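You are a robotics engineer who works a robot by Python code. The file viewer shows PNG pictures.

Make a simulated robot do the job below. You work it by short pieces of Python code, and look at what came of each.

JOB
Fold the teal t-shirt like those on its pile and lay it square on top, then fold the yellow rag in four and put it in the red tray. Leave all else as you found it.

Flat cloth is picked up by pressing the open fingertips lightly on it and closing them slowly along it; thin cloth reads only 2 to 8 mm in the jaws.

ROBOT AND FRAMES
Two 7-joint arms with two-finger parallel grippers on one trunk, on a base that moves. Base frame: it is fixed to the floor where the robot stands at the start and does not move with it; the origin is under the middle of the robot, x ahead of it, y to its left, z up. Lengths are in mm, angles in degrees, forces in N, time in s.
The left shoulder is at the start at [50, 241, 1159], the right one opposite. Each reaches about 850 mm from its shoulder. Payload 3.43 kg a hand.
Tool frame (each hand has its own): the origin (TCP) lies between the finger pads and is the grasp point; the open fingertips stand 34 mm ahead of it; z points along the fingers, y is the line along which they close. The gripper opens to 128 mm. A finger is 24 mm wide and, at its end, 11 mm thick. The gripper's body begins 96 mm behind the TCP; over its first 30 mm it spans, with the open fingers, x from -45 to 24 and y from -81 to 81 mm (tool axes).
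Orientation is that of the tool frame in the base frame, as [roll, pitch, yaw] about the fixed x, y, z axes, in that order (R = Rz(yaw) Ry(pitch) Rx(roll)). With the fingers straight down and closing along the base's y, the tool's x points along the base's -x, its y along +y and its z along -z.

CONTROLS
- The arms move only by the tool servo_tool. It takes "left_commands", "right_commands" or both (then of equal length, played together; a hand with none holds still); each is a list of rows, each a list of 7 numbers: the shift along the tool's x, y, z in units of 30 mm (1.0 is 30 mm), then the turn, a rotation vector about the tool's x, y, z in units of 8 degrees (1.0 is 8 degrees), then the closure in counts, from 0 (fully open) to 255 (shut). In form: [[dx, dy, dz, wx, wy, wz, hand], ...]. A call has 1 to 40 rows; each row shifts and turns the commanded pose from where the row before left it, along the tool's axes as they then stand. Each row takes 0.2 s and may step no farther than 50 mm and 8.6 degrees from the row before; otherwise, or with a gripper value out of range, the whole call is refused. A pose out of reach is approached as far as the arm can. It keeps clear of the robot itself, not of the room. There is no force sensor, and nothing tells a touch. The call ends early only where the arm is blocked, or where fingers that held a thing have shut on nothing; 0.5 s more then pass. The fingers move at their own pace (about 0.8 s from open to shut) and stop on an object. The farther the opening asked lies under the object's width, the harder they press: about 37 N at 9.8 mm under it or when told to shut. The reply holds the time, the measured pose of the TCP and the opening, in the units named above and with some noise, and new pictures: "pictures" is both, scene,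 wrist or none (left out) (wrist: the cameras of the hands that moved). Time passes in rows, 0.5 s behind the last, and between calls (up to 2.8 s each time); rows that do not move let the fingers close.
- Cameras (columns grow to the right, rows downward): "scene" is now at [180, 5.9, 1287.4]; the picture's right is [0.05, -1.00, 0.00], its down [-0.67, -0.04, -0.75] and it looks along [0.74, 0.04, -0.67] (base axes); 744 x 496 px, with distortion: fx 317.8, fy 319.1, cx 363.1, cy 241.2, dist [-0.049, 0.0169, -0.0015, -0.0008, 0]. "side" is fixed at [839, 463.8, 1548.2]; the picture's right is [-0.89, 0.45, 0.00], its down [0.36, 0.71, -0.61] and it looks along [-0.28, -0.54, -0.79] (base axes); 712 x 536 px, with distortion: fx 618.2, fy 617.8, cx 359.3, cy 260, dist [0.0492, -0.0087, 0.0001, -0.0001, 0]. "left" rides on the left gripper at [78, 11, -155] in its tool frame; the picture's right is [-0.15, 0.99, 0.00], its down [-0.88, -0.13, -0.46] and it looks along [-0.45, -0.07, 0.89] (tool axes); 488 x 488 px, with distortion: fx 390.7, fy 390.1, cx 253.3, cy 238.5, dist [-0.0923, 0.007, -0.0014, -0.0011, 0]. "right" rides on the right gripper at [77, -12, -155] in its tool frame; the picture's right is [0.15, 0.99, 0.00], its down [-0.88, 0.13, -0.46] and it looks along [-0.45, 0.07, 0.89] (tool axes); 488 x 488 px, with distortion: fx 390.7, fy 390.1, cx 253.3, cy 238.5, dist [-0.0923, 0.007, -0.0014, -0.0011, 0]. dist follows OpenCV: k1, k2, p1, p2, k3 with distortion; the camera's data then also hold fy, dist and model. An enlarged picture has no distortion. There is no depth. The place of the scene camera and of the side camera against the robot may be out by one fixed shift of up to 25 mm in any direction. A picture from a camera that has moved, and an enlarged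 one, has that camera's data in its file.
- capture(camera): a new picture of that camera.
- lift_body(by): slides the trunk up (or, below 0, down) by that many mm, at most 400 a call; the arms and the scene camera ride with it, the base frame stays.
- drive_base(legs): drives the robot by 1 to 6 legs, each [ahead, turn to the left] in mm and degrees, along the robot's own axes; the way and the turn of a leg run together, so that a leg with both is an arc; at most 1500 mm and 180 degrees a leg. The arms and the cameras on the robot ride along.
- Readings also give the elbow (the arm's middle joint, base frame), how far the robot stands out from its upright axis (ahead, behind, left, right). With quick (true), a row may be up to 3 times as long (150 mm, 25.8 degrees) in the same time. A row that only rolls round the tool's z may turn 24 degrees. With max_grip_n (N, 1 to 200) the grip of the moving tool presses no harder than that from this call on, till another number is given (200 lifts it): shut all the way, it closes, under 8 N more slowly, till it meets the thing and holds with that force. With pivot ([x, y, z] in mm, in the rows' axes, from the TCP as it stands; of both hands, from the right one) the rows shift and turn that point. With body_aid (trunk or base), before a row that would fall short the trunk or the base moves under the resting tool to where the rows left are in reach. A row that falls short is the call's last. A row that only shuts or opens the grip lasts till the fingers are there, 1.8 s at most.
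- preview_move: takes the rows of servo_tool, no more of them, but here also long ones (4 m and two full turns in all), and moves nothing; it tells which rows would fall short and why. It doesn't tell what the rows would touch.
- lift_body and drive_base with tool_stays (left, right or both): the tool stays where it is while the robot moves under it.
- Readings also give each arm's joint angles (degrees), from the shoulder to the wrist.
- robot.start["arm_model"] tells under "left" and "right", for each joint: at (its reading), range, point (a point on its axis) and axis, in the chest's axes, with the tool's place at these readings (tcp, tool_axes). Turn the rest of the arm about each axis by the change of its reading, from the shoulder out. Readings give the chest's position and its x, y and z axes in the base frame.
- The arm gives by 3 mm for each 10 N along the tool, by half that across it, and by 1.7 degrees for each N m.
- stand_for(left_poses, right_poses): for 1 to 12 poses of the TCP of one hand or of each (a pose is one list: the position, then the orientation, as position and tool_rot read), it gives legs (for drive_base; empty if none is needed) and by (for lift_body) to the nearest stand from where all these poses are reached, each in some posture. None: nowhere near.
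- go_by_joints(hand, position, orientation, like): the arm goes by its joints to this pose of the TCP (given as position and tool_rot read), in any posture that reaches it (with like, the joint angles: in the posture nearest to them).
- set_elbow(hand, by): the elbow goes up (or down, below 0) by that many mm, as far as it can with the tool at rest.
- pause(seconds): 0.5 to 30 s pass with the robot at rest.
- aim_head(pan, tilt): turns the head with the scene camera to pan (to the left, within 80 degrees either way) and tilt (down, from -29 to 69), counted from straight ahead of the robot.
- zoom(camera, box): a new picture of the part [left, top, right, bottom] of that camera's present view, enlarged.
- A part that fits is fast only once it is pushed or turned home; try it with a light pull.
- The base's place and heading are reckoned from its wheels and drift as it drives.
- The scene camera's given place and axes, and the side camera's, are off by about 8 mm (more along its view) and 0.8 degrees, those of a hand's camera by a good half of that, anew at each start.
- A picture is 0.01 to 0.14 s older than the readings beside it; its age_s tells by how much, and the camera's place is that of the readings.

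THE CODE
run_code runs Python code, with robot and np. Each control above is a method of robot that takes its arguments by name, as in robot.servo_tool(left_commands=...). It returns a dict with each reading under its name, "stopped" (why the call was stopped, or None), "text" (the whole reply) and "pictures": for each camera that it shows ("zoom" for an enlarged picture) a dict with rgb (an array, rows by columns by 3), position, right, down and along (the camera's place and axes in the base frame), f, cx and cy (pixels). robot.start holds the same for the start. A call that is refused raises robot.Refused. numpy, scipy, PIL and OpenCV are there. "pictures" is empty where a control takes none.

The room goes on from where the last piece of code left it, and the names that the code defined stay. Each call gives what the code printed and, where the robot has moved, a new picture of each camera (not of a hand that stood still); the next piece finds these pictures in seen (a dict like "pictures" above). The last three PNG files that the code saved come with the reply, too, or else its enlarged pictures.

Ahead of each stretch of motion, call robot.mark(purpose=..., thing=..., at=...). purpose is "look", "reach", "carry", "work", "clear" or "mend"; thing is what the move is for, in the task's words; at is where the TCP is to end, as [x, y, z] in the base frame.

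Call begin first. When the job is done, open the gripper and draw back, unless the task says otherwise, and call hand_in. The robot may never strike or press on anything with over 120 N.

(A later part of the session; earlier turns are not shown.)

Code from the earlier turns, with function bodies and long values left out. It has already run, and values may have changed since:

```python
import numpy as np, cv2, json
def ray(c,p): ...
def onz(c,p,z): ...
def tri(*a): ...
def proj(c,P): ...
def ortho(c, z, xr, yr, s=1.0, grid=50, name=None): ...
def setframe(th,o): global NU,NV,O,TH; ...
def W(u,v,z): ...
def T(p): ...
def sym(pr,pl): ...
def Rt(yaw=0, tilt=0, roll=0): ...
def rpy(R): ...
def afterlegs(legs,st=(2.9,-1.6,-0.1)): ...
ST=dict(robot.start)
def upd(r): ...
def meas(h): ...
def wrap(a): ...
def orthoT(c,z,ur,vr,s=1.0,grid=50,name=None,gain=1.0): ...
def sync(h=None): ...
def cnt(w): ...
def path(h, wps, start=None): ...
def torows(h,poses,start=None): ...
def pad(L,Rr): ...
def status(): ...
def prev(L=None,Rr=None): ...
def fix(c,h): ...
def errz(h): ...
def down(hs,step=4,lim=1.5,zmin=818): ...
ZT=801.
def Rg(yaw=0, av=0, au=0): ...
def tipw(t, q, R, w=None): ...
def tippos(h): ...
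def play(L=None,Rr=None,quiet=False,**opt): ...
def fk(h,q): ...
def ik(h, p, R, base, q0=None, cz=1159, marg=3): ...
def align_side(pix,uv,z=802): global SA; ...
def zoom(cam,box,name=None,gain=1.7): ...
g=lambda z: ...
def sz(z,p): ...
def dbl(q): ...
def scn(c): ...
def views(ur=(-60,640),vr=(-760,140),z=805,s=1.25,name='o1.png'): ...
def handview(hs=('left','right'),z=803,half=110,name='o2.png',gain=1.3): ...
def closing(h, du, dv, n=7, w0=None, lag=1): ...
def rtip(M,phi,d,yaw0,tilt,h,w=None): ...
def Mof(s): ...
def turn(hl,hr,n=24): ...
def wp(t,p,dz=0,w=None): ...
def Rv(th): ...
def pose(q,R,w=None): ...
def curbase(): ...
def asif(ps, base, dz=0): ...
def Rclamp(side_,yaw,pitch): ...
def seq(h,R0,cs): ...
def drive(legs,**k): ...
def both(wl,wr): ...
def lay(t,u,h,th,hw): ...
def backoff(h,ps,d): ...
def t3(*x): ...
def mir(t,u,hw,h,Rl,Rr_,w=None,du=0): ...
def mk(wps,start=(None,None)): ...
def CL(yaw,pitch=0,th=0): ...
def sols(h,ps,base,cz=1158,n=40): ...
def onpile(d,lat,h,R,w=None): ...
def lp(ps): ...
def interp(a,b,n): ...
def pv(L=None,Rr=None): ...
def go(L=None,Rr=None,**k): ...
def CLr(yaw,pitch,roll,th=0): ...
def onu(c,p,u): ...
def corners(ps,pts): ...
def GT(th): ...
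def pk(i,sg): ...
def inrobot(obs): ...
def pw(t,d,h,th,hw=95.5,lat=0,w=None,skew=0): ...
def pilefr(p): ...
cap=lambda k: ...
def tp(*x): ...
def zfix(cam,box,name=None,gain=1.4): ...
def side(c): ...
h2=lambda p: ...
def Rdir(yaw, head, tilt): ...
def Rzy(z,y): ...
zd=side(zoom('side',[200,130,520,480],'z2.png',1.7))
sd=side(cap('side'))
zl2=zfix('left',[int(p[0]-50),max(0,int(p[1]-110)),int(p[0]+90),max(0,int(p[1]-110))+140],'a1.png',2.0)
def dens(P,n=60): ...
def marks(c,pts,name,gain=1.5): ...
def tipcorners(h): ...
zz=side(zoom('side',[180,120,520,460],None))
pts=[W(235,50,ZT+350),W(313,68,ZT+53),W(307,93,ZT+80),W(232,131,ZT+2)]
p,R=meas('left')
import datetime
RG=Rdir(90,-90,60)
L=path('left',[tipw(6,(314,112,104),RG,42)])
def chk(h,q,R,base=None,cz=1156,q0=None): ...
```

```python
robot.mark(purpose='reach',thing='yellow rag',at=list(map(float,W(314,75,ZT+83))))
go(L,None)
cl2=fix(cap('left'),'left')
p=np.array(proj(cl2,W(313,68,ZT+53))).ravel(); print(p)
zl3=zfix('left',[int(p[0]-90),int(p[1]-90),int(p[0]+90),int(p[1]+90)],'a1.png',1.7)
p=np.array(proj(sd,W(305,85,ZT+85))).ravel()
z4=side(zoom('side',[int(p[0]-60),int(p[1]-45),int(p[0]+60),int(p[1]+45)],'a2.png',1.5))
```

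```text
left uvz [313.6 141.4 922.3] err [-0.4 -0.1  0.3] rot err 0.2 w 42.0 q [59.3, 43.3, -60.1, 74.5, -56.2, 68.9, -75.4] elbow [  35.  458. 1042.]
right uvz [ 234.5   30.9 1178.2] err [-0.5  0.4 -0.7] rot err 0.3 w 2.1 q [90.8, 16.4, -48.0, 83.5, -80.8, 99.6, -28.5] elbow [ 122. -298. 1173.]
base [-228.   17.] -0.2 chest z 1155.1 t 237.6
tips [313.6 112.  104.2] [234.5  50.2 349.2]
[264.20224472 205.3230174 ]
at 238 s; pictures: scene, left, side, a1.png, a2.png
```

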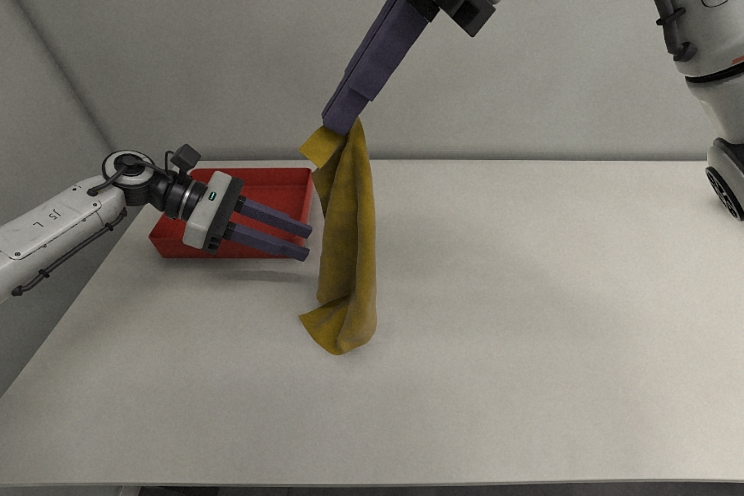

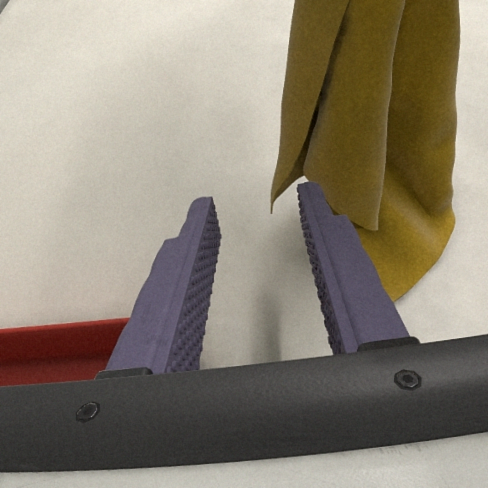

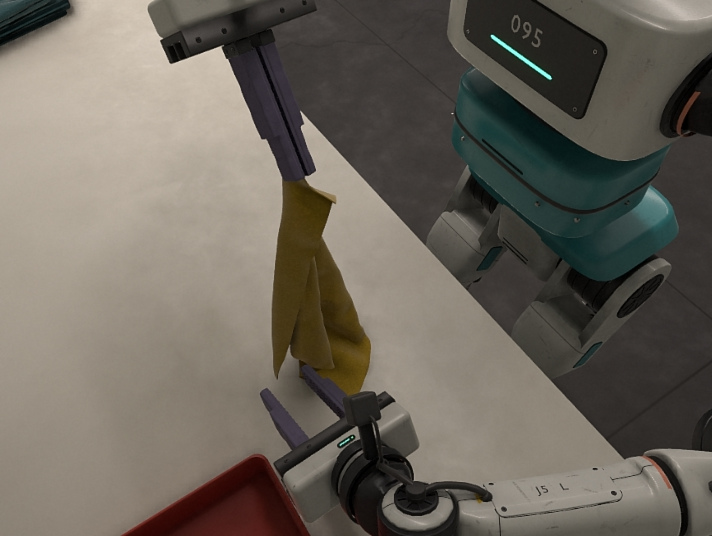

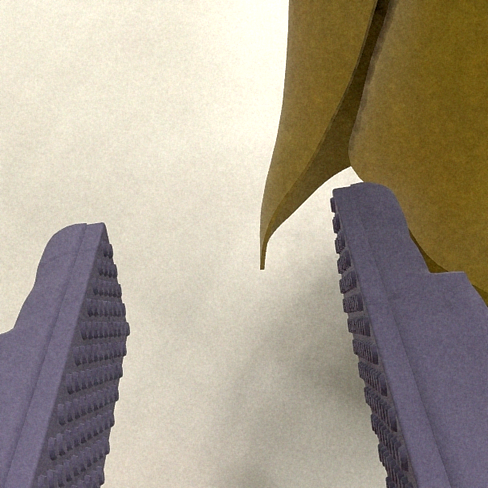

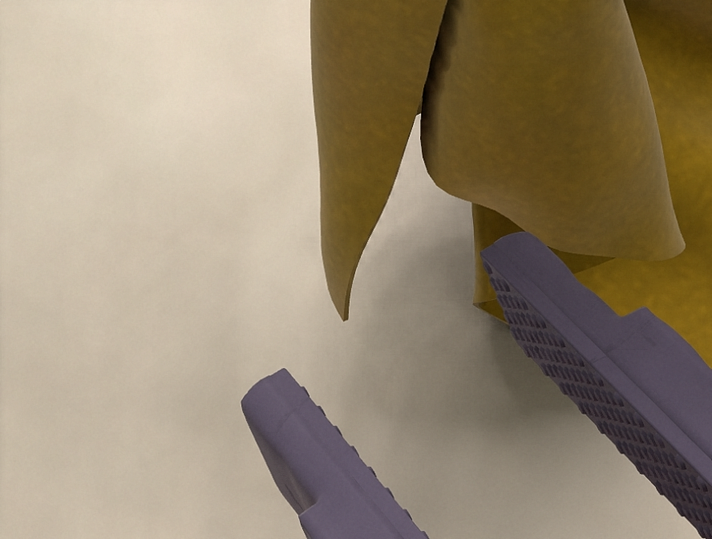

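```python
p,R=meas('left')
for sy in (-21,21):
    P=p+R@np.array([12,sy,34]); print(sy,T(P).round(),proj(z4,P).round(),proj(zl3,P).round())
print(t3((zl3,(263,269)),(z4,(346,321))))
print(t3((zl3,(103,223)),(z4,(285,369))), t3((zl3,(333,189)),(z4,(481,252))))
for h in (40,50,60,70,80): print(h,T(onz(zl3,(263,269),ZT+h)).round())
```

```text
-21 [335. 106. 916.] [[254. 359.]] [[111. 220.]]
21 [293. 106. 916.] [[450. 249.]] [[329. 190.]]
(array([308.,  81.,  60.]), [0.1, 0.1])
(array([333., 118., 129.]), [0.4, 0.4]) (array([292., 117., 128.]), [1.2, 1.2])
40 [309.  66. 841.]
50 [309.  74. 851.]
60 [308.  81. 861.]
70 [308.  89. 871.]
80 [308.  96. 881.]
at 238 s; pictures: none, as the robot has not moved
```

```python
z4c=dict(z4); z4c['cx']=z4['cx']+31; z4c['cy']=z4['cy']+7
print(t3((zl3,(263,269)),(z4c,(346,321))))
E=dens([(346,321),(351,280),(372,230),(398,165),(418,112),(432,55),(449,0)],120)
for p in [(266,235),(278,205),(305,165),(335,115),(355,70),(378,5)]:
    r=[t3((zl3,p),(z4c,tuple(e))) for e in E]
    k0=np.argmin([x[1][0] for x in r]); print(p,r[k0],E[k0].round())
print('cd',t3((zl3,(350,166)),(z4c,(421,113))))
print('pleat',t3((zl3,(352,165)),(z4c,(428,172))))
```

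```text
(array([309.,  65.,  38.]), [0.4, 0.4])
(266, 235) (array([307.,  66.,  53.]), [0.0, 0.0]) [351. 281.]
(278, 205) (array([303.,  67.,  66.]), [0.1, 0.1]) [365. 247.]
(305, 165) (array([295.,  64.,  76.]), [0.1, 0.1]) [386. 195.]
(335, 115) (array([287.,  61.,  89.]), [0.1, 0.1]) [409. 136.]
(355, 70) (array([282.,  61., 101.]), [0.1, 0.1]) [423.  93.]
(378, 5) (array([276.,  61., 118.]), [0.0, 0.0]) [438.  35.]
cd (array([277.,  35.,  44.]), [4.3, 4.3])
pleat (array([283.,  60.,  69.]), [0.3, 0.3])
at 238 s; pictures: none, as the robot has not moved
```

```python
from scipy.spatial.transform import Rotation as Rot
RG2=Rot.from_euler('z',-15,degrees=True).as_matrix()@RG
print(np.abs(RG2-Rdir(75,-105,60)).max())
L=path('left',[tipw(2,(308,80,68),RG2,42),tipw(4,(302,49,52),RG2,42)])
robot.mark(purpose='reach',thing='yellow rag',at=list(map(float,W(309,77,ZT+69))))
go(L,None)
zl4=zfix('left',[160,120,360,320],'a1.png',1.7)
p=np.array(proj(sd,W(300,65,ZT+65))).ravel()
z5=side(zoom('side',[int(p[0]-60),int(p[1]-45),int(p[0]+60),int(p[1]+45)],'a2.png',1.5))
```

```text
3.3306690738754696e-16
left uvz [309.1  77.3 870.1] err [-0.5 -0.1  0.1] rot err 0.3 w 42.0 q [61.5, 25.5, -63.5, 52.8, -57.6, 80.7, -90.9] elbow [  83.  374. 1026.]
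right uvz [ 234.6   30.9 1178.2] err [-0.4  0.5 -0.7] rot err 0.3 w 2.1 q [90.8, 16.4, -48.0, 83.5, -80.8, 99.6, -28.5] elbow [ 122. -298. 1173.]
base [-228.   17.] -0.2 chest z 1155.1 t 238.9
tips [301.4  48.9  52.2] [234.6  50.3 349.2]
at 239 s; pictures: scene, left, side, a1.png, a2.png
```

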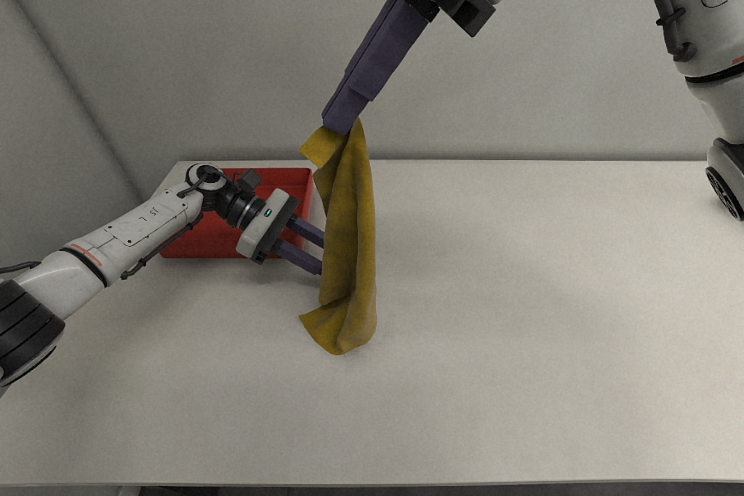

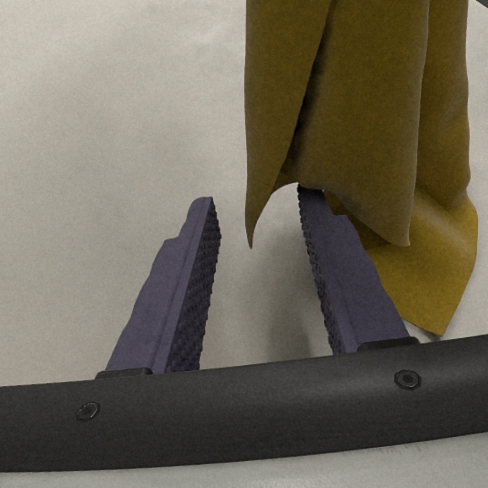

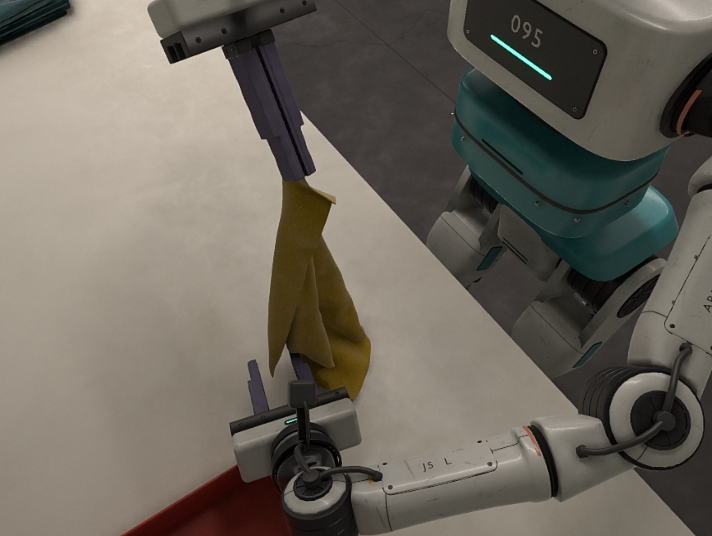

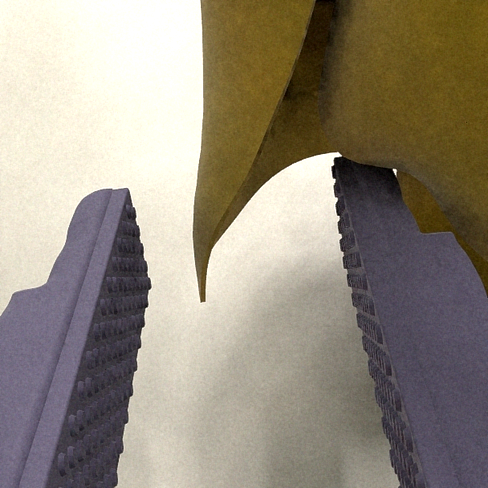

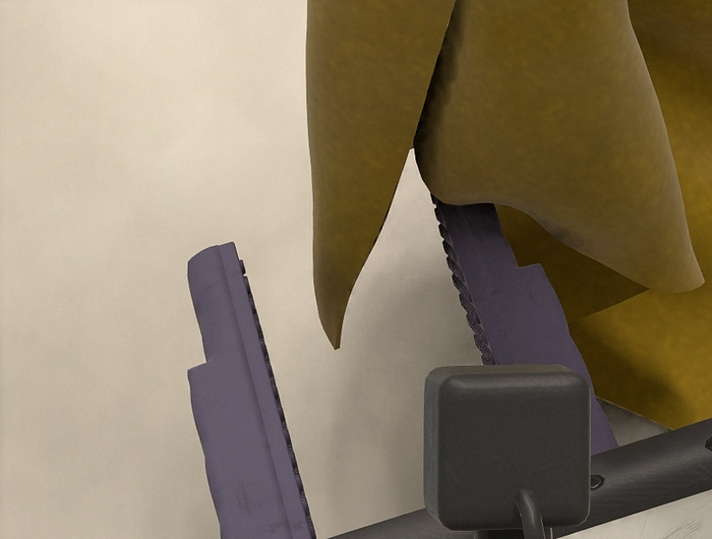

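```python
p,R=meas('left')
P=p+R@np.array([12,-21,34]); a=proj(z5,P).ravel(); b=proj(zl4,P).ravel(); print(a,b,T(P))
z5c=dict(z5); z5c['cx']=z5['cx']+235-a[0]; z5c['cy']=z5['cy']+242-a[1]
zl4c=dict(zl4); zl4c['cx']=zl4['cx']+127-b[0]; zl4c['cy']=zl4['cy']+188-b[1]
def tool(q): return (R.T@(W(q[0],q[1],q[2]+ZT)-p)).round()
for A,B in [(zl4c,z5c),(zl4,z5c),(zl4,z5)]:
    r=t3((A,(202,302)),(B,(336,349))); print(r,tool(r[0]))
print(T(zl4['position']))
r=t3((zl4,(202,302)),(zl2,(194,224))); print(r,tool(r[0]))
r=t3((zl4,(202,302)),(zl3,(263,269))); print(r,tool(r[0]))
for h in (40,50,60,70,80,90):
    q=T(onz(zl4,(202,302),ZT+h)); print(h,q.round(),tool((q[0],q[1],h)))
```

```text
[212.93468213 225.65928813] [134.35388544 186.54870414] [320.07075714  37.58516984 863.55417784]
(array([314.,  70.,  61.]), [0.3, 0.3]) [-4. -7.  9.]
(array([315.,  74.,  67.]), [0.8, 0.8]) [-1. -7.  2.]
(array([317.,  94.,  97.]), [0.3, 0.3]) [ 15.  -3. -30.]
[ 323.40347847  172.87948545 1015.        ]
(array([315.,  61.,  46.]), [0.2, 0.2]) [-13. -10.  24.]
(array([311.,  -5., -53.]), [1.3, 1.3]) [-67. -23. 129.]
40 [315.  56. 841.] [-16. -11.  31.]
50 [315.  63. 851.] [-10. -10.  20.]
60 [316.  70. 861.] [-5. -8.  9.]
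70 [316.  76. 871.] [ 0. -7. -1.]
80 [317.  83. 881.] [  6.  -6. -12.]
90 [317.  90. 891.] [ 11.  -5. -23.]
at 239 s; pictures: none, as the robot has not moved
```

```python
L=path('left',[tipw(2,(306,51,64),RG2,24),tipw(3,(306.5,51,64),RG2,0)])
robot.mark(purpose='reach',thing='yellow rag',at=list(map(float,W(314,79,ZT+81))))
go(L,None)
zl5=zfix('left',[160,120,360,320],'a1.png',1.7)
p=np.array(proj(sd,W(300,65,ZT+65))).ravel()
z5=side(zoom('side',[int(p[0]-60),int(p[1]-45),int(p[0]+60),int(p[1]+45)],'a2.png',1.5))
```

```text
left uvz [313.   79.3 882.3] err [-1.1 -0.1  0.3] rot err 0.4 w 1.9 q [62.7, 25.6, -63.2, 52.6, -57.4, 81.6, -90.0] elbow [  85.  375. 1031.]
right uvz [ 234.7   30.8 1178.1] err [-0.3  0.3 -0.8] rot err 0.3 w 2.1 q [90.8, 16.4, -48.0, 83.5, -80.8, 99.6, -28.5] elbow [ 122. -298. 1173.]
base [-228.   17.] -0.2 chest z 1155.1 t 240.7
tips [305.2  50.9  64.4] [234.7  50.2 349.1]
at 241 s; pictures: scene, left, side, a1.png, a2.png
```

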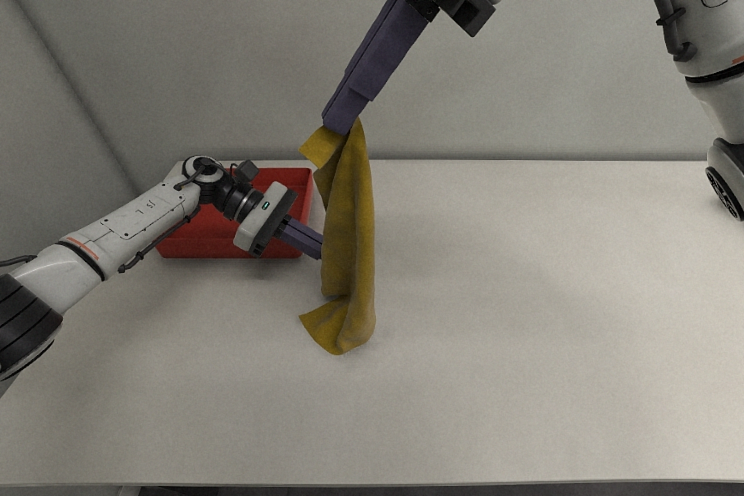

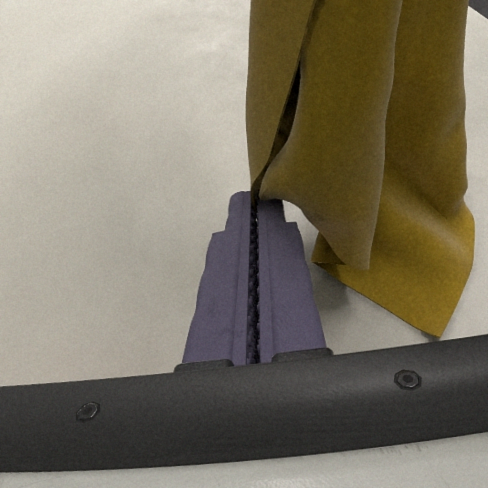

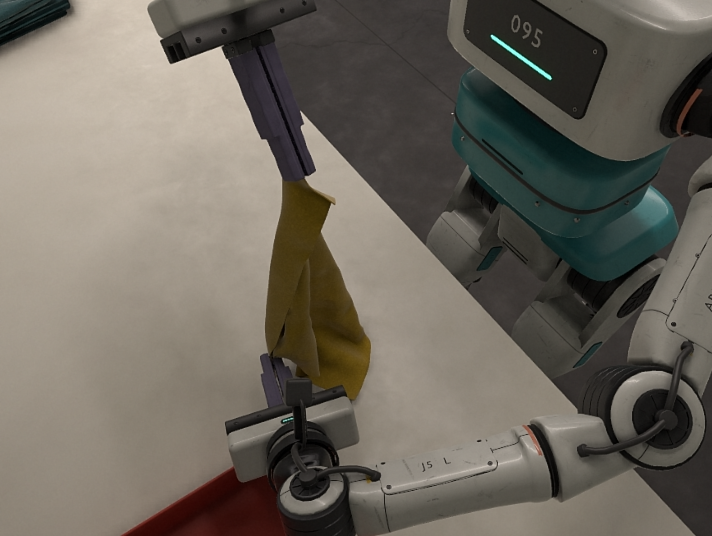

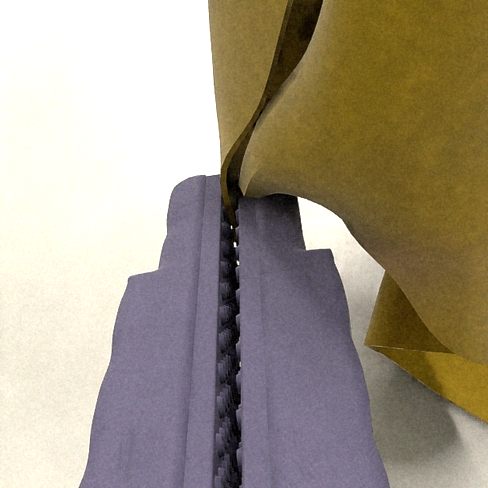

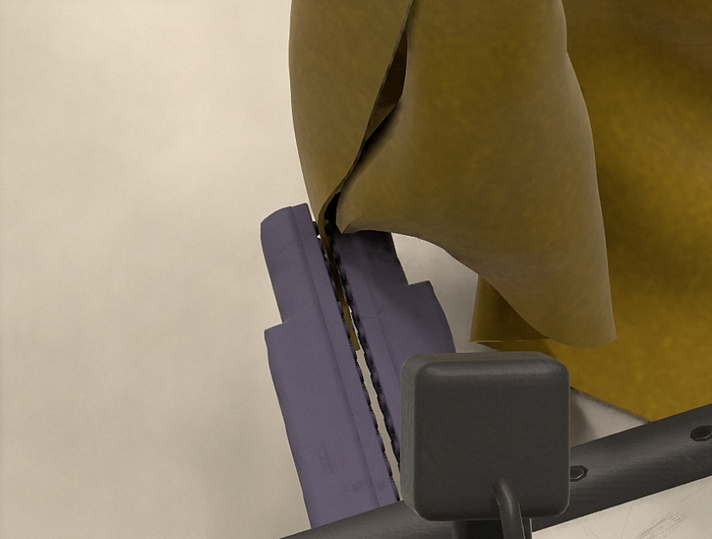

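```python
BT=np.c_[np.r_[NU[:2],0],np.r_[NV[:2],0],[0,0,1]]
def RU(a): return Rot.from_euler('x',a,degrees=True).as_matrix()
def RV_(a): return Rot.from_euler('y',a,degrees=True).as_matrix()
def RZ(a): return Rot.from_euler('z',a,degrees=True).as_matrix()
V0=np.diag([-1.,1,-1])
def Ro(yaw,inv=0,fwd=0,yaw2=0):
    # fingers down with yaw; lean toward +v by inv; then lean toward +u by fwd; then turn all by yaw2
    return BT@RZ(yaw2)@RV_(-fwd)@RU(inv)@RZ(yaw)@V0
print(np.abs(Ro(90,-60)-RG).max(), np.abs(Ro(-90,35)-Rdir(-90,90,35)).max(), np.abs(Ro(0,0,45)-Rt(0,45)).max())
qL=[62.7,25.6,-63.2,52.6,-57.4,81.6,-90.0]; qR=[90.8,16.4,-48.0,83.5,-80.8,99.6,-28.5]
for q,R_ in [((200,125,360),Ro(90,-10,25)),((200,125,360),Ro(90,-20,15)),((350,125,170),Ro(90,-10,0)),((170,125,20),Ro(90,-10,45))]:
    print('L',q,chk('left',q,R_,q0=qL))
for q,R_ in [((200,-155,325),Ro(-90,65,0)),((350,-155,130),Ro(-90,65,0)),((215,-155,20),BT@RU(-40)@RV_(-90)@RU(90)@RZ(-90)@V0)]:
    print('R',q,(BT.T@R_).round(2).T,chk('right',q,R_,q0=qR))
```

```text
2.220446049250313e-16 2.3592239273284576e-16 0.0
L (200, 125, 360) (array([108.,  37., -60., 113., -82., 106., -13.]), 0.0, array([  66.,  429., 1247.]))
L (200, 125, 360) (array([105.,  41., -60., 105., -73., 101., -20.]), 0.0, array([  57.,  449., 1230.]))
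L (350, 125, 170) (array([ 93.,  22., -79.,  63., -86.,  95., -47.]), 0.0, array([ 118.,  353., 1175.]))
L (170, 125, 20) (array([ 106.,   16., -144.,  141., -161.,   77.,   56.]), 14.3, array([ 118.,  330., 1223.]))
R (200, -155, 325) [[-0.    0.42  0.91]
 [ 1.    0.    0.  ]
 [ 0.    0.91 -0.42]] (array([ 48.,  44.,  -6.,  99., -62.,  99., -39.]), 0.0, array([-1.00e+00, -4.39e+02,  1.02e+03]))
R (350, -155, 130) [[-0.    0.42  0.91]
 [ 1.    0.    0.  ]
 [ 0.    0.91 -0.42]] (array([ 56.,  33., -32.,  51., -70.,  93., -84.]), 0.0, array([  51., -384., 1022.]))
R (215, -155, 20) [[-1.    0.   -0.  ]
 [-0.    0.64  0.77]
 [ 0.    0.77 -0.64]] (array([  27.,   49.,  -29.,   93.,  -79.,   78., -162.]), 0.0, array([ -71., -453.,  976.]))
at 241 s; pictures: none, as the robot has not moved
```

```python
q0=[80,30,-70,90,-80,90,-50]
for q,R_ in [((230,100,15),Ro(90,-10,30)),((230,100,15),Ro(90,-10,45)),((200,100,15),Ro(90,-15,35)),((230,100,15),Ro(90,0,45)),((390,100,170),Ro(90,-10,0)),((350,100,15),Ro(90,-10,-20)),((350,100,15),Ro(90,-10,0))]:
    print('L',q,chk('left',q,R_,q0=q0))
def Rr_(pitch,roll,yaw2=0):
    # right hand: fingers toward +v, pitched down; roll 0 = camera up, +90 = camera toward robot
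    return BT@RZ(yaw2)@RU(-pitch)@RV_(-roll)@RU(90)@RZ(-90)@V0
def Rl_(pitch,roll,yaw2=0):
    return BT@RZ(yaw2)@RU(pitch)@RV_(-roll)@RU(-90)@RZ(90)@V0
for q,R_ in [((275,-185,15),Rr_(45,90)),((275,-185,15),Rr_(45,75,-15)),((305,-185,15),Rr_(45,-90)),((305,-185,15),Rr_(45,-70))]:
    print('R',q,chk('right',q,R_,q0=[40,45,-30,80,-70,80,-90]))
print('mid lift')
for h,q,R_ in [('left',(250,-50,0),Ro(0,0,8)),('right',(370,-50,0),Ro(180,0,-8)),('right',(250,-50,0),Ro(0,0,8)),('left',(370,-50,0),Ro(180,0,-8)),('right',(330,-50,0),Ro(180,0,-8)),('left',(210,-50,0),Ro(0,0,8))]:
    print(h,q,chk(h,q,R_))
```

```text
L (230, 100, 15) (array([  57.,   40.,  -78.,  125., -144.,   81.,  -10.]), 0.0, array([  37.,  441., 1024.]))
L (230, 100, 15) (array([ 107.,   16., -144.,  131., -161.,   66.,   53.]), 3.1, array([ 116.,  330., 1231.]))
L (200, 100, 15) (array([  48.,   46.,  -77.,  134., -155.,   77.,   -9.]), 0.0, array([-1.000e+00,  4.650e+02,  1.006e+03]))
L (230, 100, 15) (array([  73.,   29., -107.,  127., -161.,   92.,   17.]), 0.0, array([  90.,  390., 1069.]))
L (390, 100, 170) (array([ 94.,  10., -77.,  42., -89.,  96., -56.]), 0.0, array([ 131.,  289., 1180.]))
L (350, 100, 15) (array([ 81.,  -6., -82.,   8., -86.,  97., -74.]), 16.1, array([ 126.,  204., 1113.]))
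L (350, 100, 15) (array([ 77.,  19., -81.,  62., -96.,  82., -48.]), 0.0, array([ 117.,  337., 1093.]))
R (275, -185, 15) (array([  40.,   44.,  -35.,   77.,  -82.,   84., -166.]), 0.0, array([ -20., -433.,  991.]))
R (275, -185, 15) (array([  31.,   51.,  -32.,   91.,  -85.,   70., -135.]), 0.0, array([ -61., -458.,  990.]))
R (305, -185, 15) (array([ 50.,  43., -46.,  68., -77.,  81.,  10.]), 0.0, array([   9., -426., 1014.]))
R (305, -185, 15) (array([ 48.,  42., -43.,  68., -79.,  83., -10.]), 0.0, array([   8., -422., 1007.]))
mid lift
left (250, -50, 0) (array([  81.,   -0.,  -95.,   76., -105.,   81., -101.]), 0.0, array([ 129.,  236., 1107.]))
right (370, -50, 0) (array([  81.,  -13.,  -78.,    8., -102.,   89.,   20.]), 4.9, array([ 116., -137., 1112.]))
right (250, -50, 0) (array([  76.,   23.,  -89.,   96., -111.,   85., -107.]), 0.0, array([ 105., -330., 1087.]))
left (370, -50, 0) (array([ 81., -20., -90.,  14., -91.,  82.,  35.]), 39.3, array([ 104.,  132., 1113.]))
right (330, -50, 0) (array([  74.,    3.,  -73.,   44., -108.,   96.,   39.]), 0.0, array([ 121., -222., 1077.]))
left (210, -50, 0) (array([  80.,    2.,  -95.,   86., -107.,   84.,  -94.]), 0.0, array([ 129.,  246., 1102.]))
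at 241 s; pictures: none, as the robot has not moved
```

```python
from scipy.spatial.transform import Slerp
def sl(A,B,s): return Slerp([0,1],Rot.from_matrix([A,B]))([float(np.clip(s,0,1))]).as_matrix()[0]
ease=lambda x:0.5*x+0.5*(1-np.cos(np.pi*x))/2
RR0=Rdir(-80,90,35); RR1=Rr_(25,0); RL1=Ro(90,-15,15)
r0=np.array([235,50,350.]); r1=np.array([190,-203,328.])
n=12; WL=[];WR=[]
for i in range(1,n+1):
    s=ease(i/n); r=r0+(r1-r0)*s
    a=np.radians(97*s); rad=284-12*np.sin(np.pi*s)-8*s
    l=r+np.array([71*(1-s),rad*np.sin(a),-rad*np.cos(a)])
    WL.append(tipw(i,tuple(l),sl(RG2,RL1,s),0)); WR.append(tipw(i,tuple(r),sl(RR0,RR1,s),0))
    print(l.round(),r.round(),round(np.linalg.norm(l-r)))
L=path('left',WL);Rr=path('right',WR)
robot.mark(purpose='work',thing='yellow rag',at=list(map(float,W(185,80,ZT+393))))
go(L,Rr)
```

```text
[300.  61.  68.] [233.  37. 349.] 290
[292.  75.  74.] [230.  20. 347.] 286
[283.  91.  86.] [226.  -0. 346.] 281
[272. 105. 104.] [222. -24. 344.] 277
[260. 117. 129.] [217. -50. 341.] 273
[248. 124. 161.] [212. -76. 339.] 270
[236. 126. 198.] [ 208. -103.  337.] 269
[224. 121. 237.] [ 203. -129.  334.] 270
[213. 112. 275.] [ 199. -153.  332.] 271
[204.  98. 310.] [ 195. -173.  331.] 273
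[196.  84. 339.] [ 192. -190.  329.] 275
[190.  71. 362.] [ 190. -203.  328.] 276
left uvz [ 180.6   79.5 1194.6] err [-0.9 -0.3  0.2] rot err 0.2 w 1.9 q [111.6, 30.3, -65.8, 102.9, -73.8, 100.8, -11.9] elbow [  80.  398. 1267.]
right uvz [ 189.7 -234.1 1143.8] err [-0.3 -0.3  0.4] rot err 0.3 w 2.0 q [48.1, 59.4, -13.4, 95.4, -49.4, 95.3, -49.9] elbow [ -46. -489. 1064.]
base [-228.   17.] -0.2 chest z 1157.3 t 243.9
tips [189.   70.8 361.8] [ 189.6 -203.3  328.3]
at 244 s; pictures: scene, right, left, side
```

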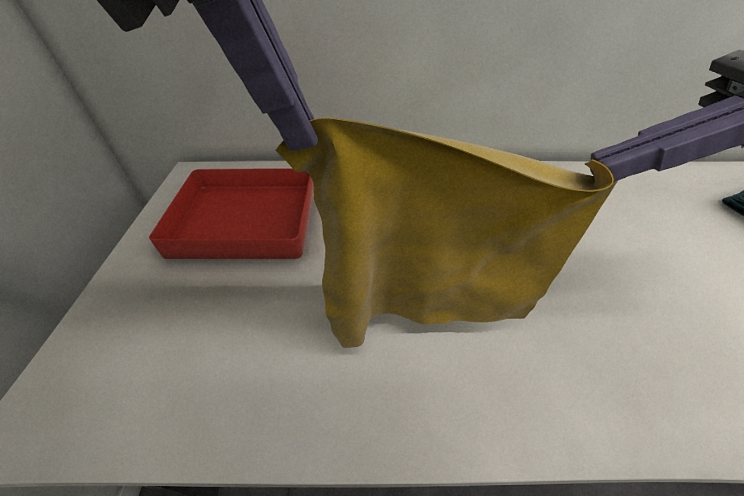

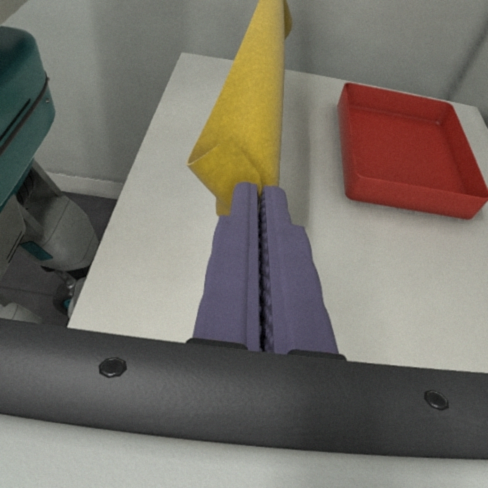

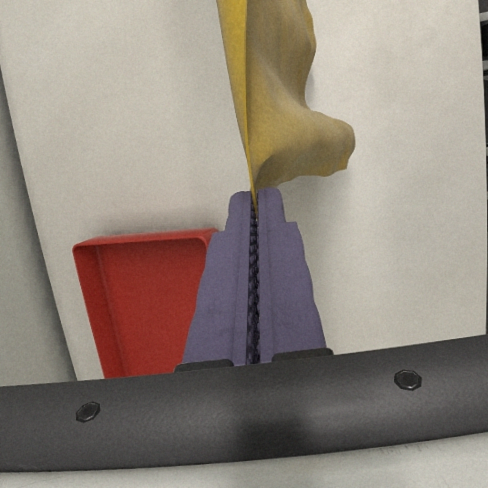

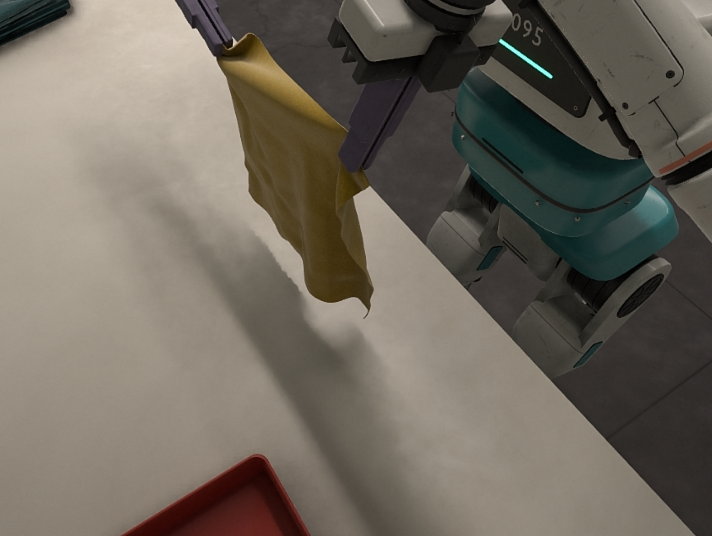

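```python
Zs=zfix('scene',[255,95,645,365],'a1.png',1.5)
zd=side(zoom('side',[130,10,470,335],'a2.png',1.7))
zr=zfix('right',[130,0,380,250],'a3.png',1.2)
```

```text
at 247 s; pictures: a1.png, a2.png, a3.png
```

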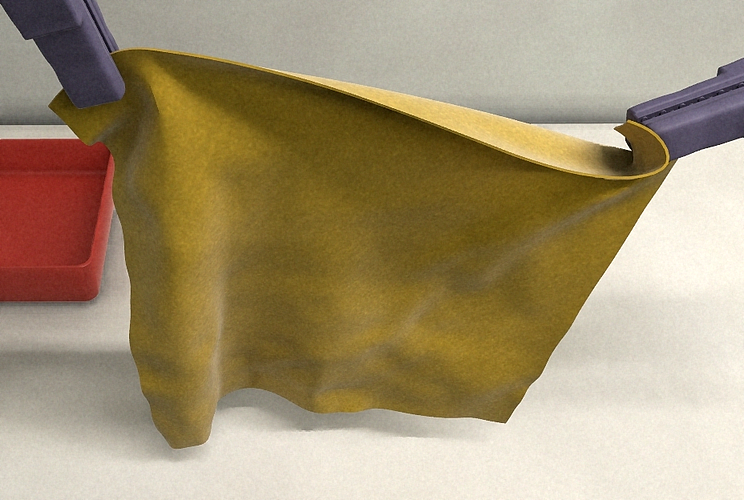

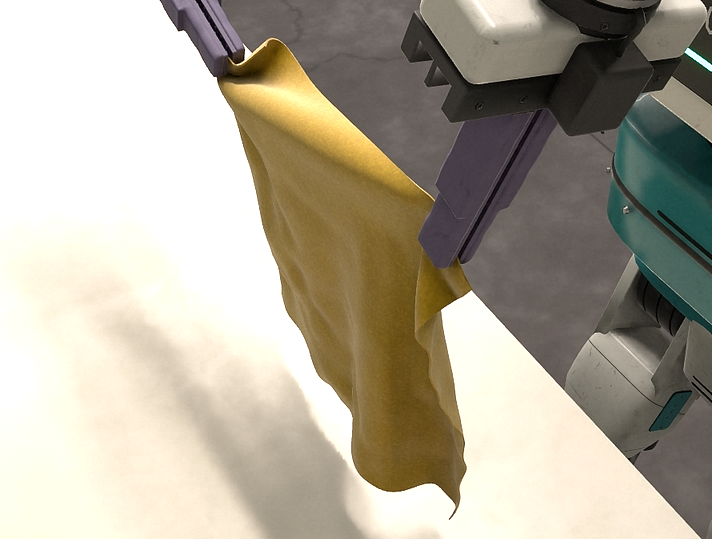

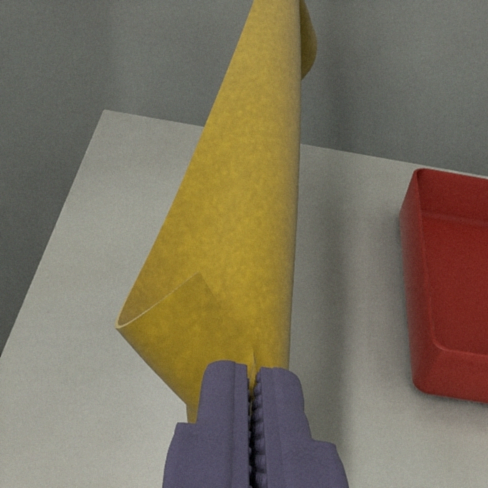

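```python
print('a',t3((Zs,(506,422)),(zd,(283,305))))
print('d',t3((Zs,(146,405)),(zd,(450,519))),t3((Zs,(130,360)),(zd,(450,519))))
print('b',t3((Zs,(615,128)),(zd,(252,50))),t3((Zs,(615,128)),(zr,(198,272))))
print('pleat',t3((Zs,(190,447)),(zd,(462,475))))
qq=[111.6,30.3,-65.8,102.9,-73.8,100.8,-11.9]
for cz in (1156,1256):
  for q,R_ in [((190,75,330),Ro(90,15,15)),((190,75,330),Ro(90,25,25)),((300,75,240),Ro(90,15,10)),((300,75,240),Ro(90,25,20)),((370,75,170),Ro(90,15,15)),((200,75,15),Ro(90,15,35)),((200,75,15),Ro(90,25,25)),((340,75,15),Ro(90,20,0)),((340,75,15),Ro(90,20,-15))]:
    r=chk('left',q,R_,q0=qq,cz=cz); print(cz,q,r[0],r[1])
```

```text
a (array([ 183., -227.,   45.]), [4.6, 4.6])
d (array([187.,  72.,  71.]), [0.8, 0.8]) (array([202.,  87., 108.]), [5.6, 5.6])
b (array([ 183., -181.,  332.]), [3.1, 3.1]) (array([ 170., -167.,  339.]), [2.1, 2.1])
pleat (array([154.,  37.,  61.]), [2.0, 2.0])
1156 (190, 75, 330) [123.  11. -86.  92. -74. 112.  -8.] 0.0
1156 (190, 75, 330) [130.   4. -93.  95. -76. 112.  -0.] 0.0
1156 (300, 75, 240) [107.   6. -89.  71. -90. 108. -26.] 0.0
1156 (300, 75, 240) [110.   1. -95.  76. -96. 110. -16.] 0.0
1156 (370, 75, 170) [101.   2. -95.  61. -99.  96. -31.] 0.0
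1156 (200, 75, 15) [  84.    8. -110.  115. -130.  101.   26.] 0.0
1156 (200, 75, 15) [  87.    1. -109.  101. -114.  102.   18.] 0.0
1156 (340, 75, 15) [  84.  -10. -100.   36. -100.   95.  -43.] 0.0
1156 (340, 75, 15) [  81.  -20.  -91.   10. -104.  100.  -63.] 28.3
1256 (190, 75, 330) [109.  13. -86. 103. -85. 109.   1.] 0.0
1256 (190, 75, 330) [113.   4. -93. 104. -88. 112.  10.] 0.0
1256 (300, 75, 240) [ 98.   8. -94.  77. -96. 100. -21.] 0.0
1256 (300, 75, 240) [ 100.    2. -100.   80. -102.  103.  -10.] 0.0
1256 (370, 75, 170) [  91.    3.  -99.   62. -105.   88.  -27.] 0.0
1256 (200, 75, 15) [  72.    6. -117.  104. -143.   95.   27.] 0.0
1256 (200, 75, 15) [  75.   -1. -116.   90. -125.   95.   18.] 0.0
1256 (340, 75, 15) [  70.  -20.  -91.   13. -116.   85.  -52.] 2.8
1256 (340, 75, 15) [  72.  -20.  -93.    8. -107.   88.  -62.] 43.2
at 247 s; pictures: none, as the robot has not moved
```

```python
n=8; WL=[];WR=[]
RL2=Ro(90,16,22); RR2=Rr_(18,0,-8)
l0=np.array([190,71,362.]);l1=np.array([350,82,333.]);r0=np.array([190,-203,328.]);r1=np.array([350,-212,312.])
for i in range(1,n+1):
    s=ease(i/n)
    WL.append(tipw(i,tuple(l0+(l1-l0)*s),sl(RL1,RL2,s),0)); WR.append(tipw(i,tuple(r0+(r1-r0)*s),sl(RR1,RR2,s),0))
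L=path('left',WL);Rr=path('right',WR)
robot.mark(purpose='work',thing='yellow rag',at=list(map(float,W(338,73,ZT+363))))
go(L,Rr)
Zs=zfix('scene',[270,95,570,325],'a1.png',1.5)
zd=side(zoom('side',[40,60,380,385],'a2.png',1.6))
```

```text
left uvz [ 336.3   72.3 1164.4] err [-1.4 -0.3  0.1] rot err 0.2 w 1.9 q [120.9, 3.3, -96.7, 62.8, -87.5, 102.4, -31.8] elbow [  93.  255. 1314.]
right uvz [ 345.  -243.7 1124.3] err [-0.5  0.3  0.8] rot err 0.4 w 2.0 q [65.6, 41.5, -24.0, 58.5, -62.9, 96.6, -63.8] elbow [  45. -425. 1075.]
base [-228.   17.] -0.2 chest z 1156.2 t 249.1
tips [348.5  81.7 333.1] [ 349.3 -211.6  312.7]
at 250 s; pictures: scene, right, left, side, a1.png, a2.png
```

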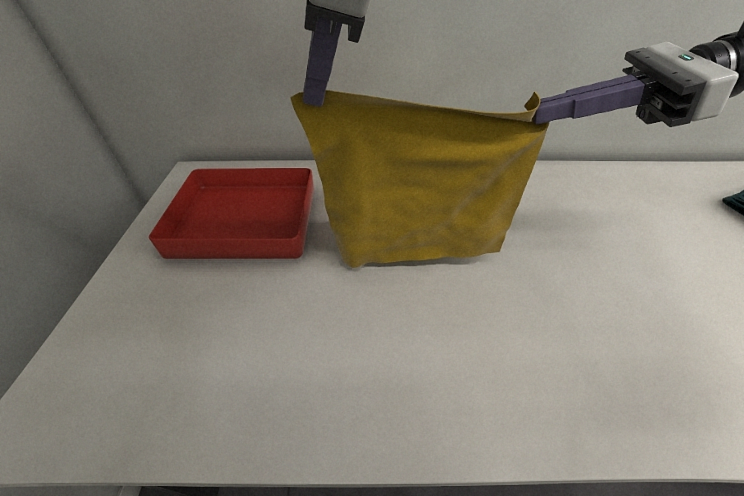

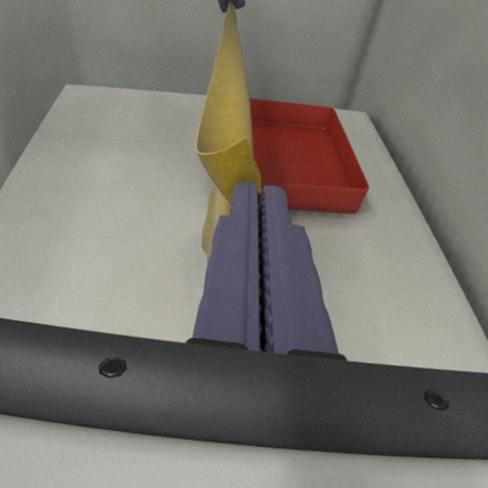

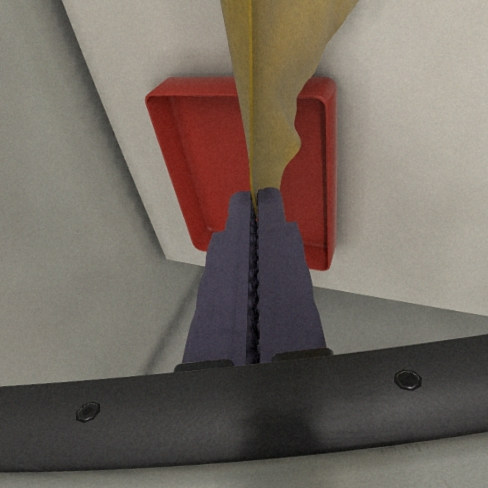

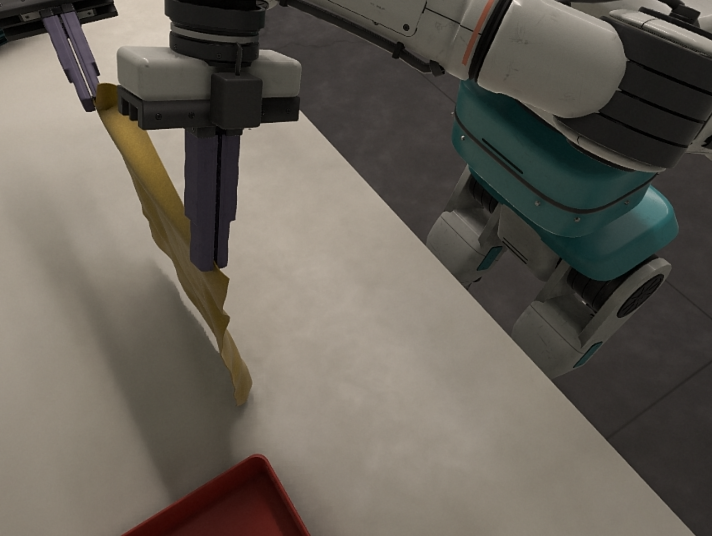

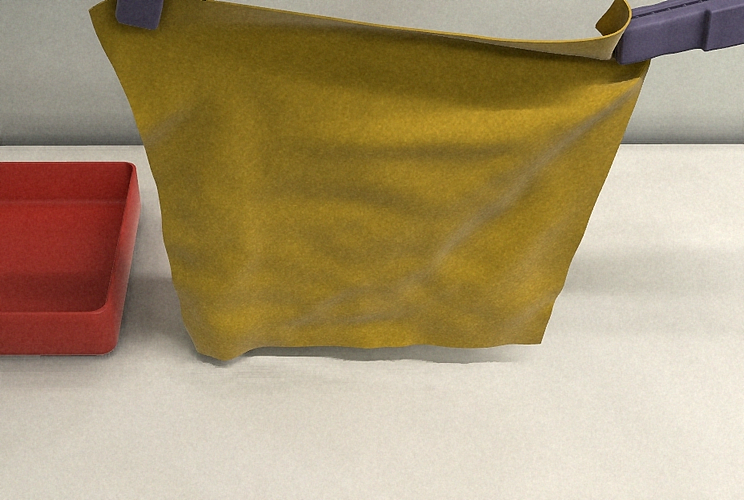

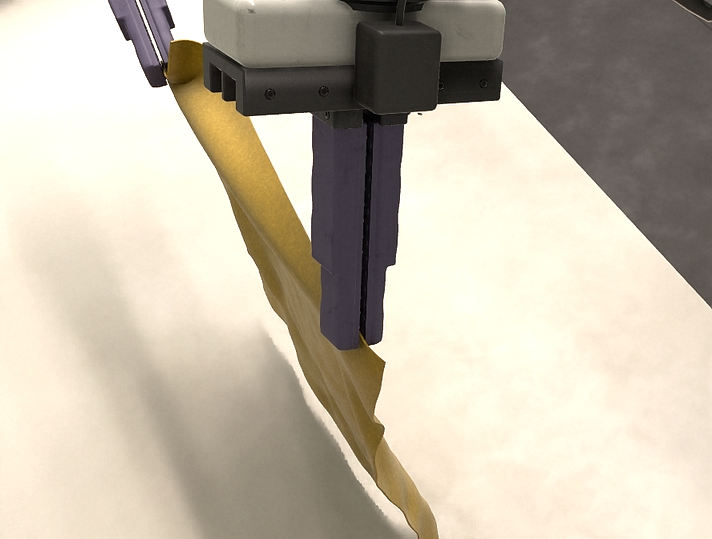

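```python
Zs=zfix('scene',[310,200,530,300],'a1.png',1.4)
zd=side(zoom('side',[130,230,330,430],'a2.png',1.3))
print(T(onz(Zs,(120,300),ZT)))
```

```text
[346.30676711  54.41396736 801.        ]
at 252 s; pictures: a1.png, a2.png
```

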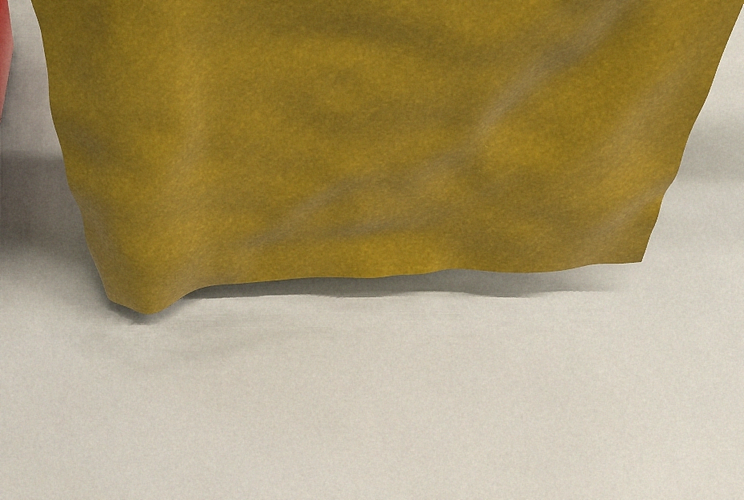

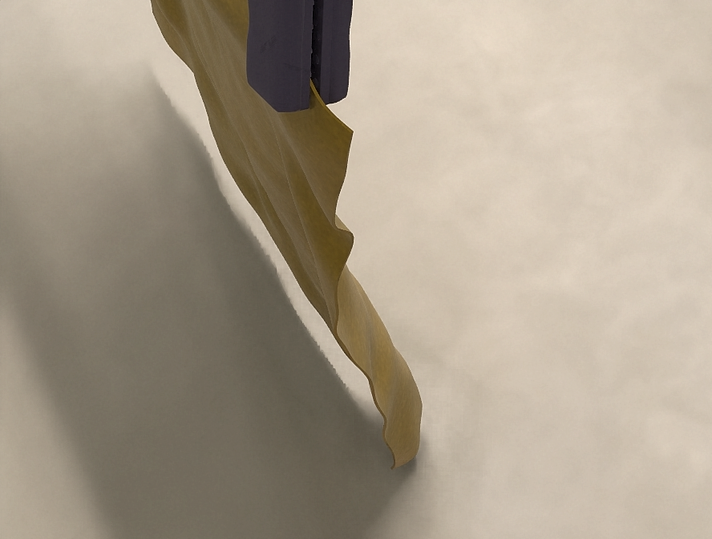

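```python
from scipy.interpolate import PchipInterpolator as PC
def curve(keys,n):
    keys=np.array(keys,float); d=np.r_[0,np.cumsum(np.linalg.norm(np.diff(keys[:,:3],axis=0),axis=1))]
    f=PC(d/d[-1],keys); return [f(ease(i/n)) for i in range(1,n+1)]
n=13
KL=[(350,82,333),(318,82,322),(250,82,258),(160,82,180),(60,82,112)]
KR=[(350,-212,312),(319,-212,291),(254,-212,224),(168,-212,146),(74,-212,80)]
RL3=Ro(90,16,6); RR3=Rr_(28,18,-8)
WL=[tipw(i+1,tuple(p),sl(RL2,RL3,ease((i+1)/n)),0) for i,p in enumerate(curve(KL,n))]
WR=[tipw(i+1,tuple(p),sl(RR2,RR3,ease((i+1)/n)),0) for i,p in enumerate(curve(KR,n))]
L=path('left',WL);Rr=path('right',WR)
robot.mark(purpose='work',thing='yellow rag',at=list(map(float,W(57,73,ZT+145))))
go(L,Rr)
views((-20,460),(-330,200),803,1.4)
```

```text
left uvz [ 55.   73.  945.7] err [-1.6  0.4  0.2] rot err 0.6 w 1.9 q [111.6, 8.1, -102.8, 123.7, -77.0, 87.6, 22.0] elbow [ 114.  281. 1267.]
right uvz [  69.6 -241.9  896.9] err [-0.2 -0.2 -0.1] rot err 0.3 w 2.0 q [-31.9, 53.4, 25.3, 118.4, -62.6, 77.4, -96.0] elbow [-258. -477.  996.]
base [-228.   17.] -0.2 chest z 1156.9 t 255.1
tips [ 58.7  82.2 112.2] [  73.9 -212.3   79.8]
at 255 s; pictures: scene, right, left, side, o1.png
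```

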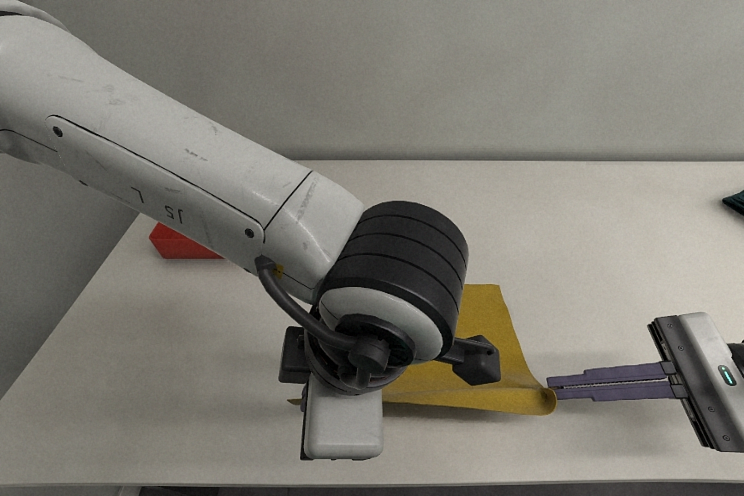

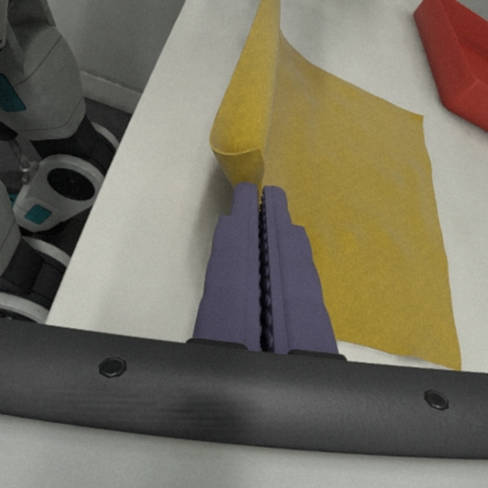

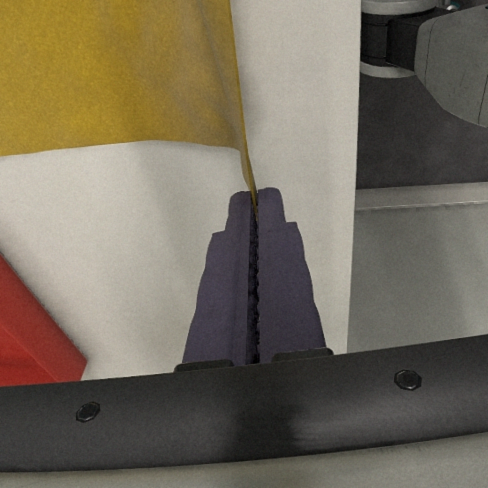

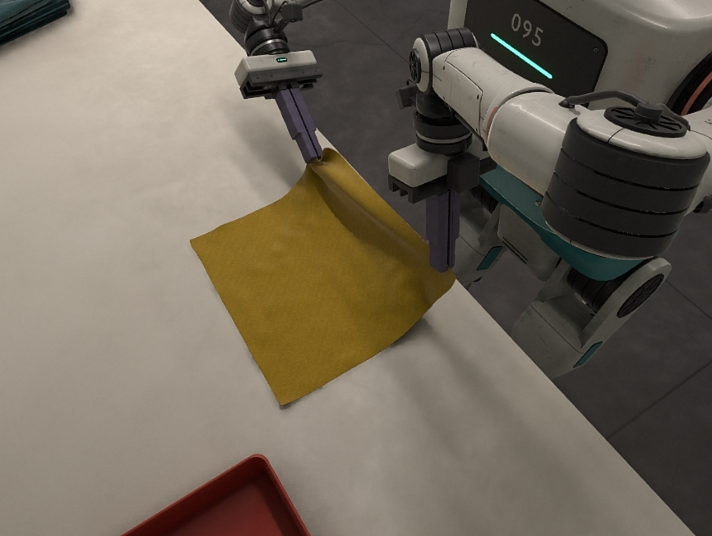

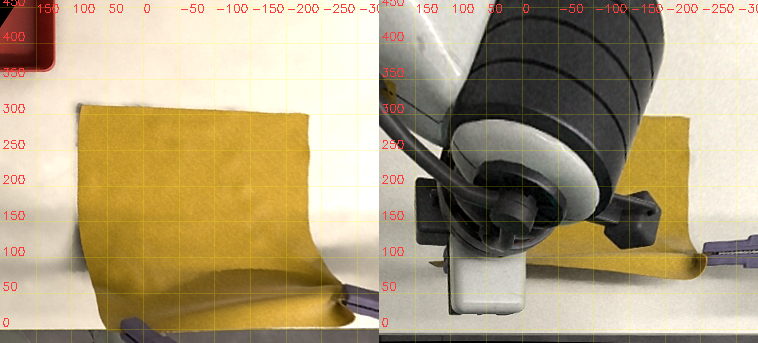

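```python
cr=fix(cap('right'),'right'); cl=fix(cap('left'),'left'); sd=side(cap('side')); sc=scn(cap('scene'))
print('right cam d',T(onz(cr,(423,115),ZT+2)).round(),'edge',[T(onz(cr,p,ZT+2)).round()[:2] for p in [(435,200),(458,340),(459,368),(340,342),(400,356)]])
print('left cam edge',[T(onz(cl,p,ZT+2)).round()[:2] for p in [(0,156),(60,150),(110,143),(160,141)]])
print('side',[T(onz(sd,p,ZT+2)).round()[:2] for p in [(190,240),(282,405),(330,382),(240,219)]])
print('scene',[T(onz(sc,p,ZT+2)).round()[:2] for p in [(499,285),(520,350)]])
Zs=zfix('scene',[270,340,590,440],'a1.png',1.5)
zd=side(zoom('side',[270,120,480,320],'a2.png',1.5))
```

```text
right cam d [321.  88. 803.] edge [array([305., -63.]), array([ 297., -220.]), array([ 292., -245.]), array([ 176., -244.]), array([ 230., -245.])]
left cam edge [array([294.,  87.]), array([235.,  89.]), array([189.,  88.]), array([147.,  92.])]
side [array([ 299., -231.]), array([312.,  87.]), array([243.,  93.]), array([ 215., -228.])]
scene [array([ 294., -235.]), array([ 165., -230.])]
at 255 s; pictures: a1.png, a2.png
```

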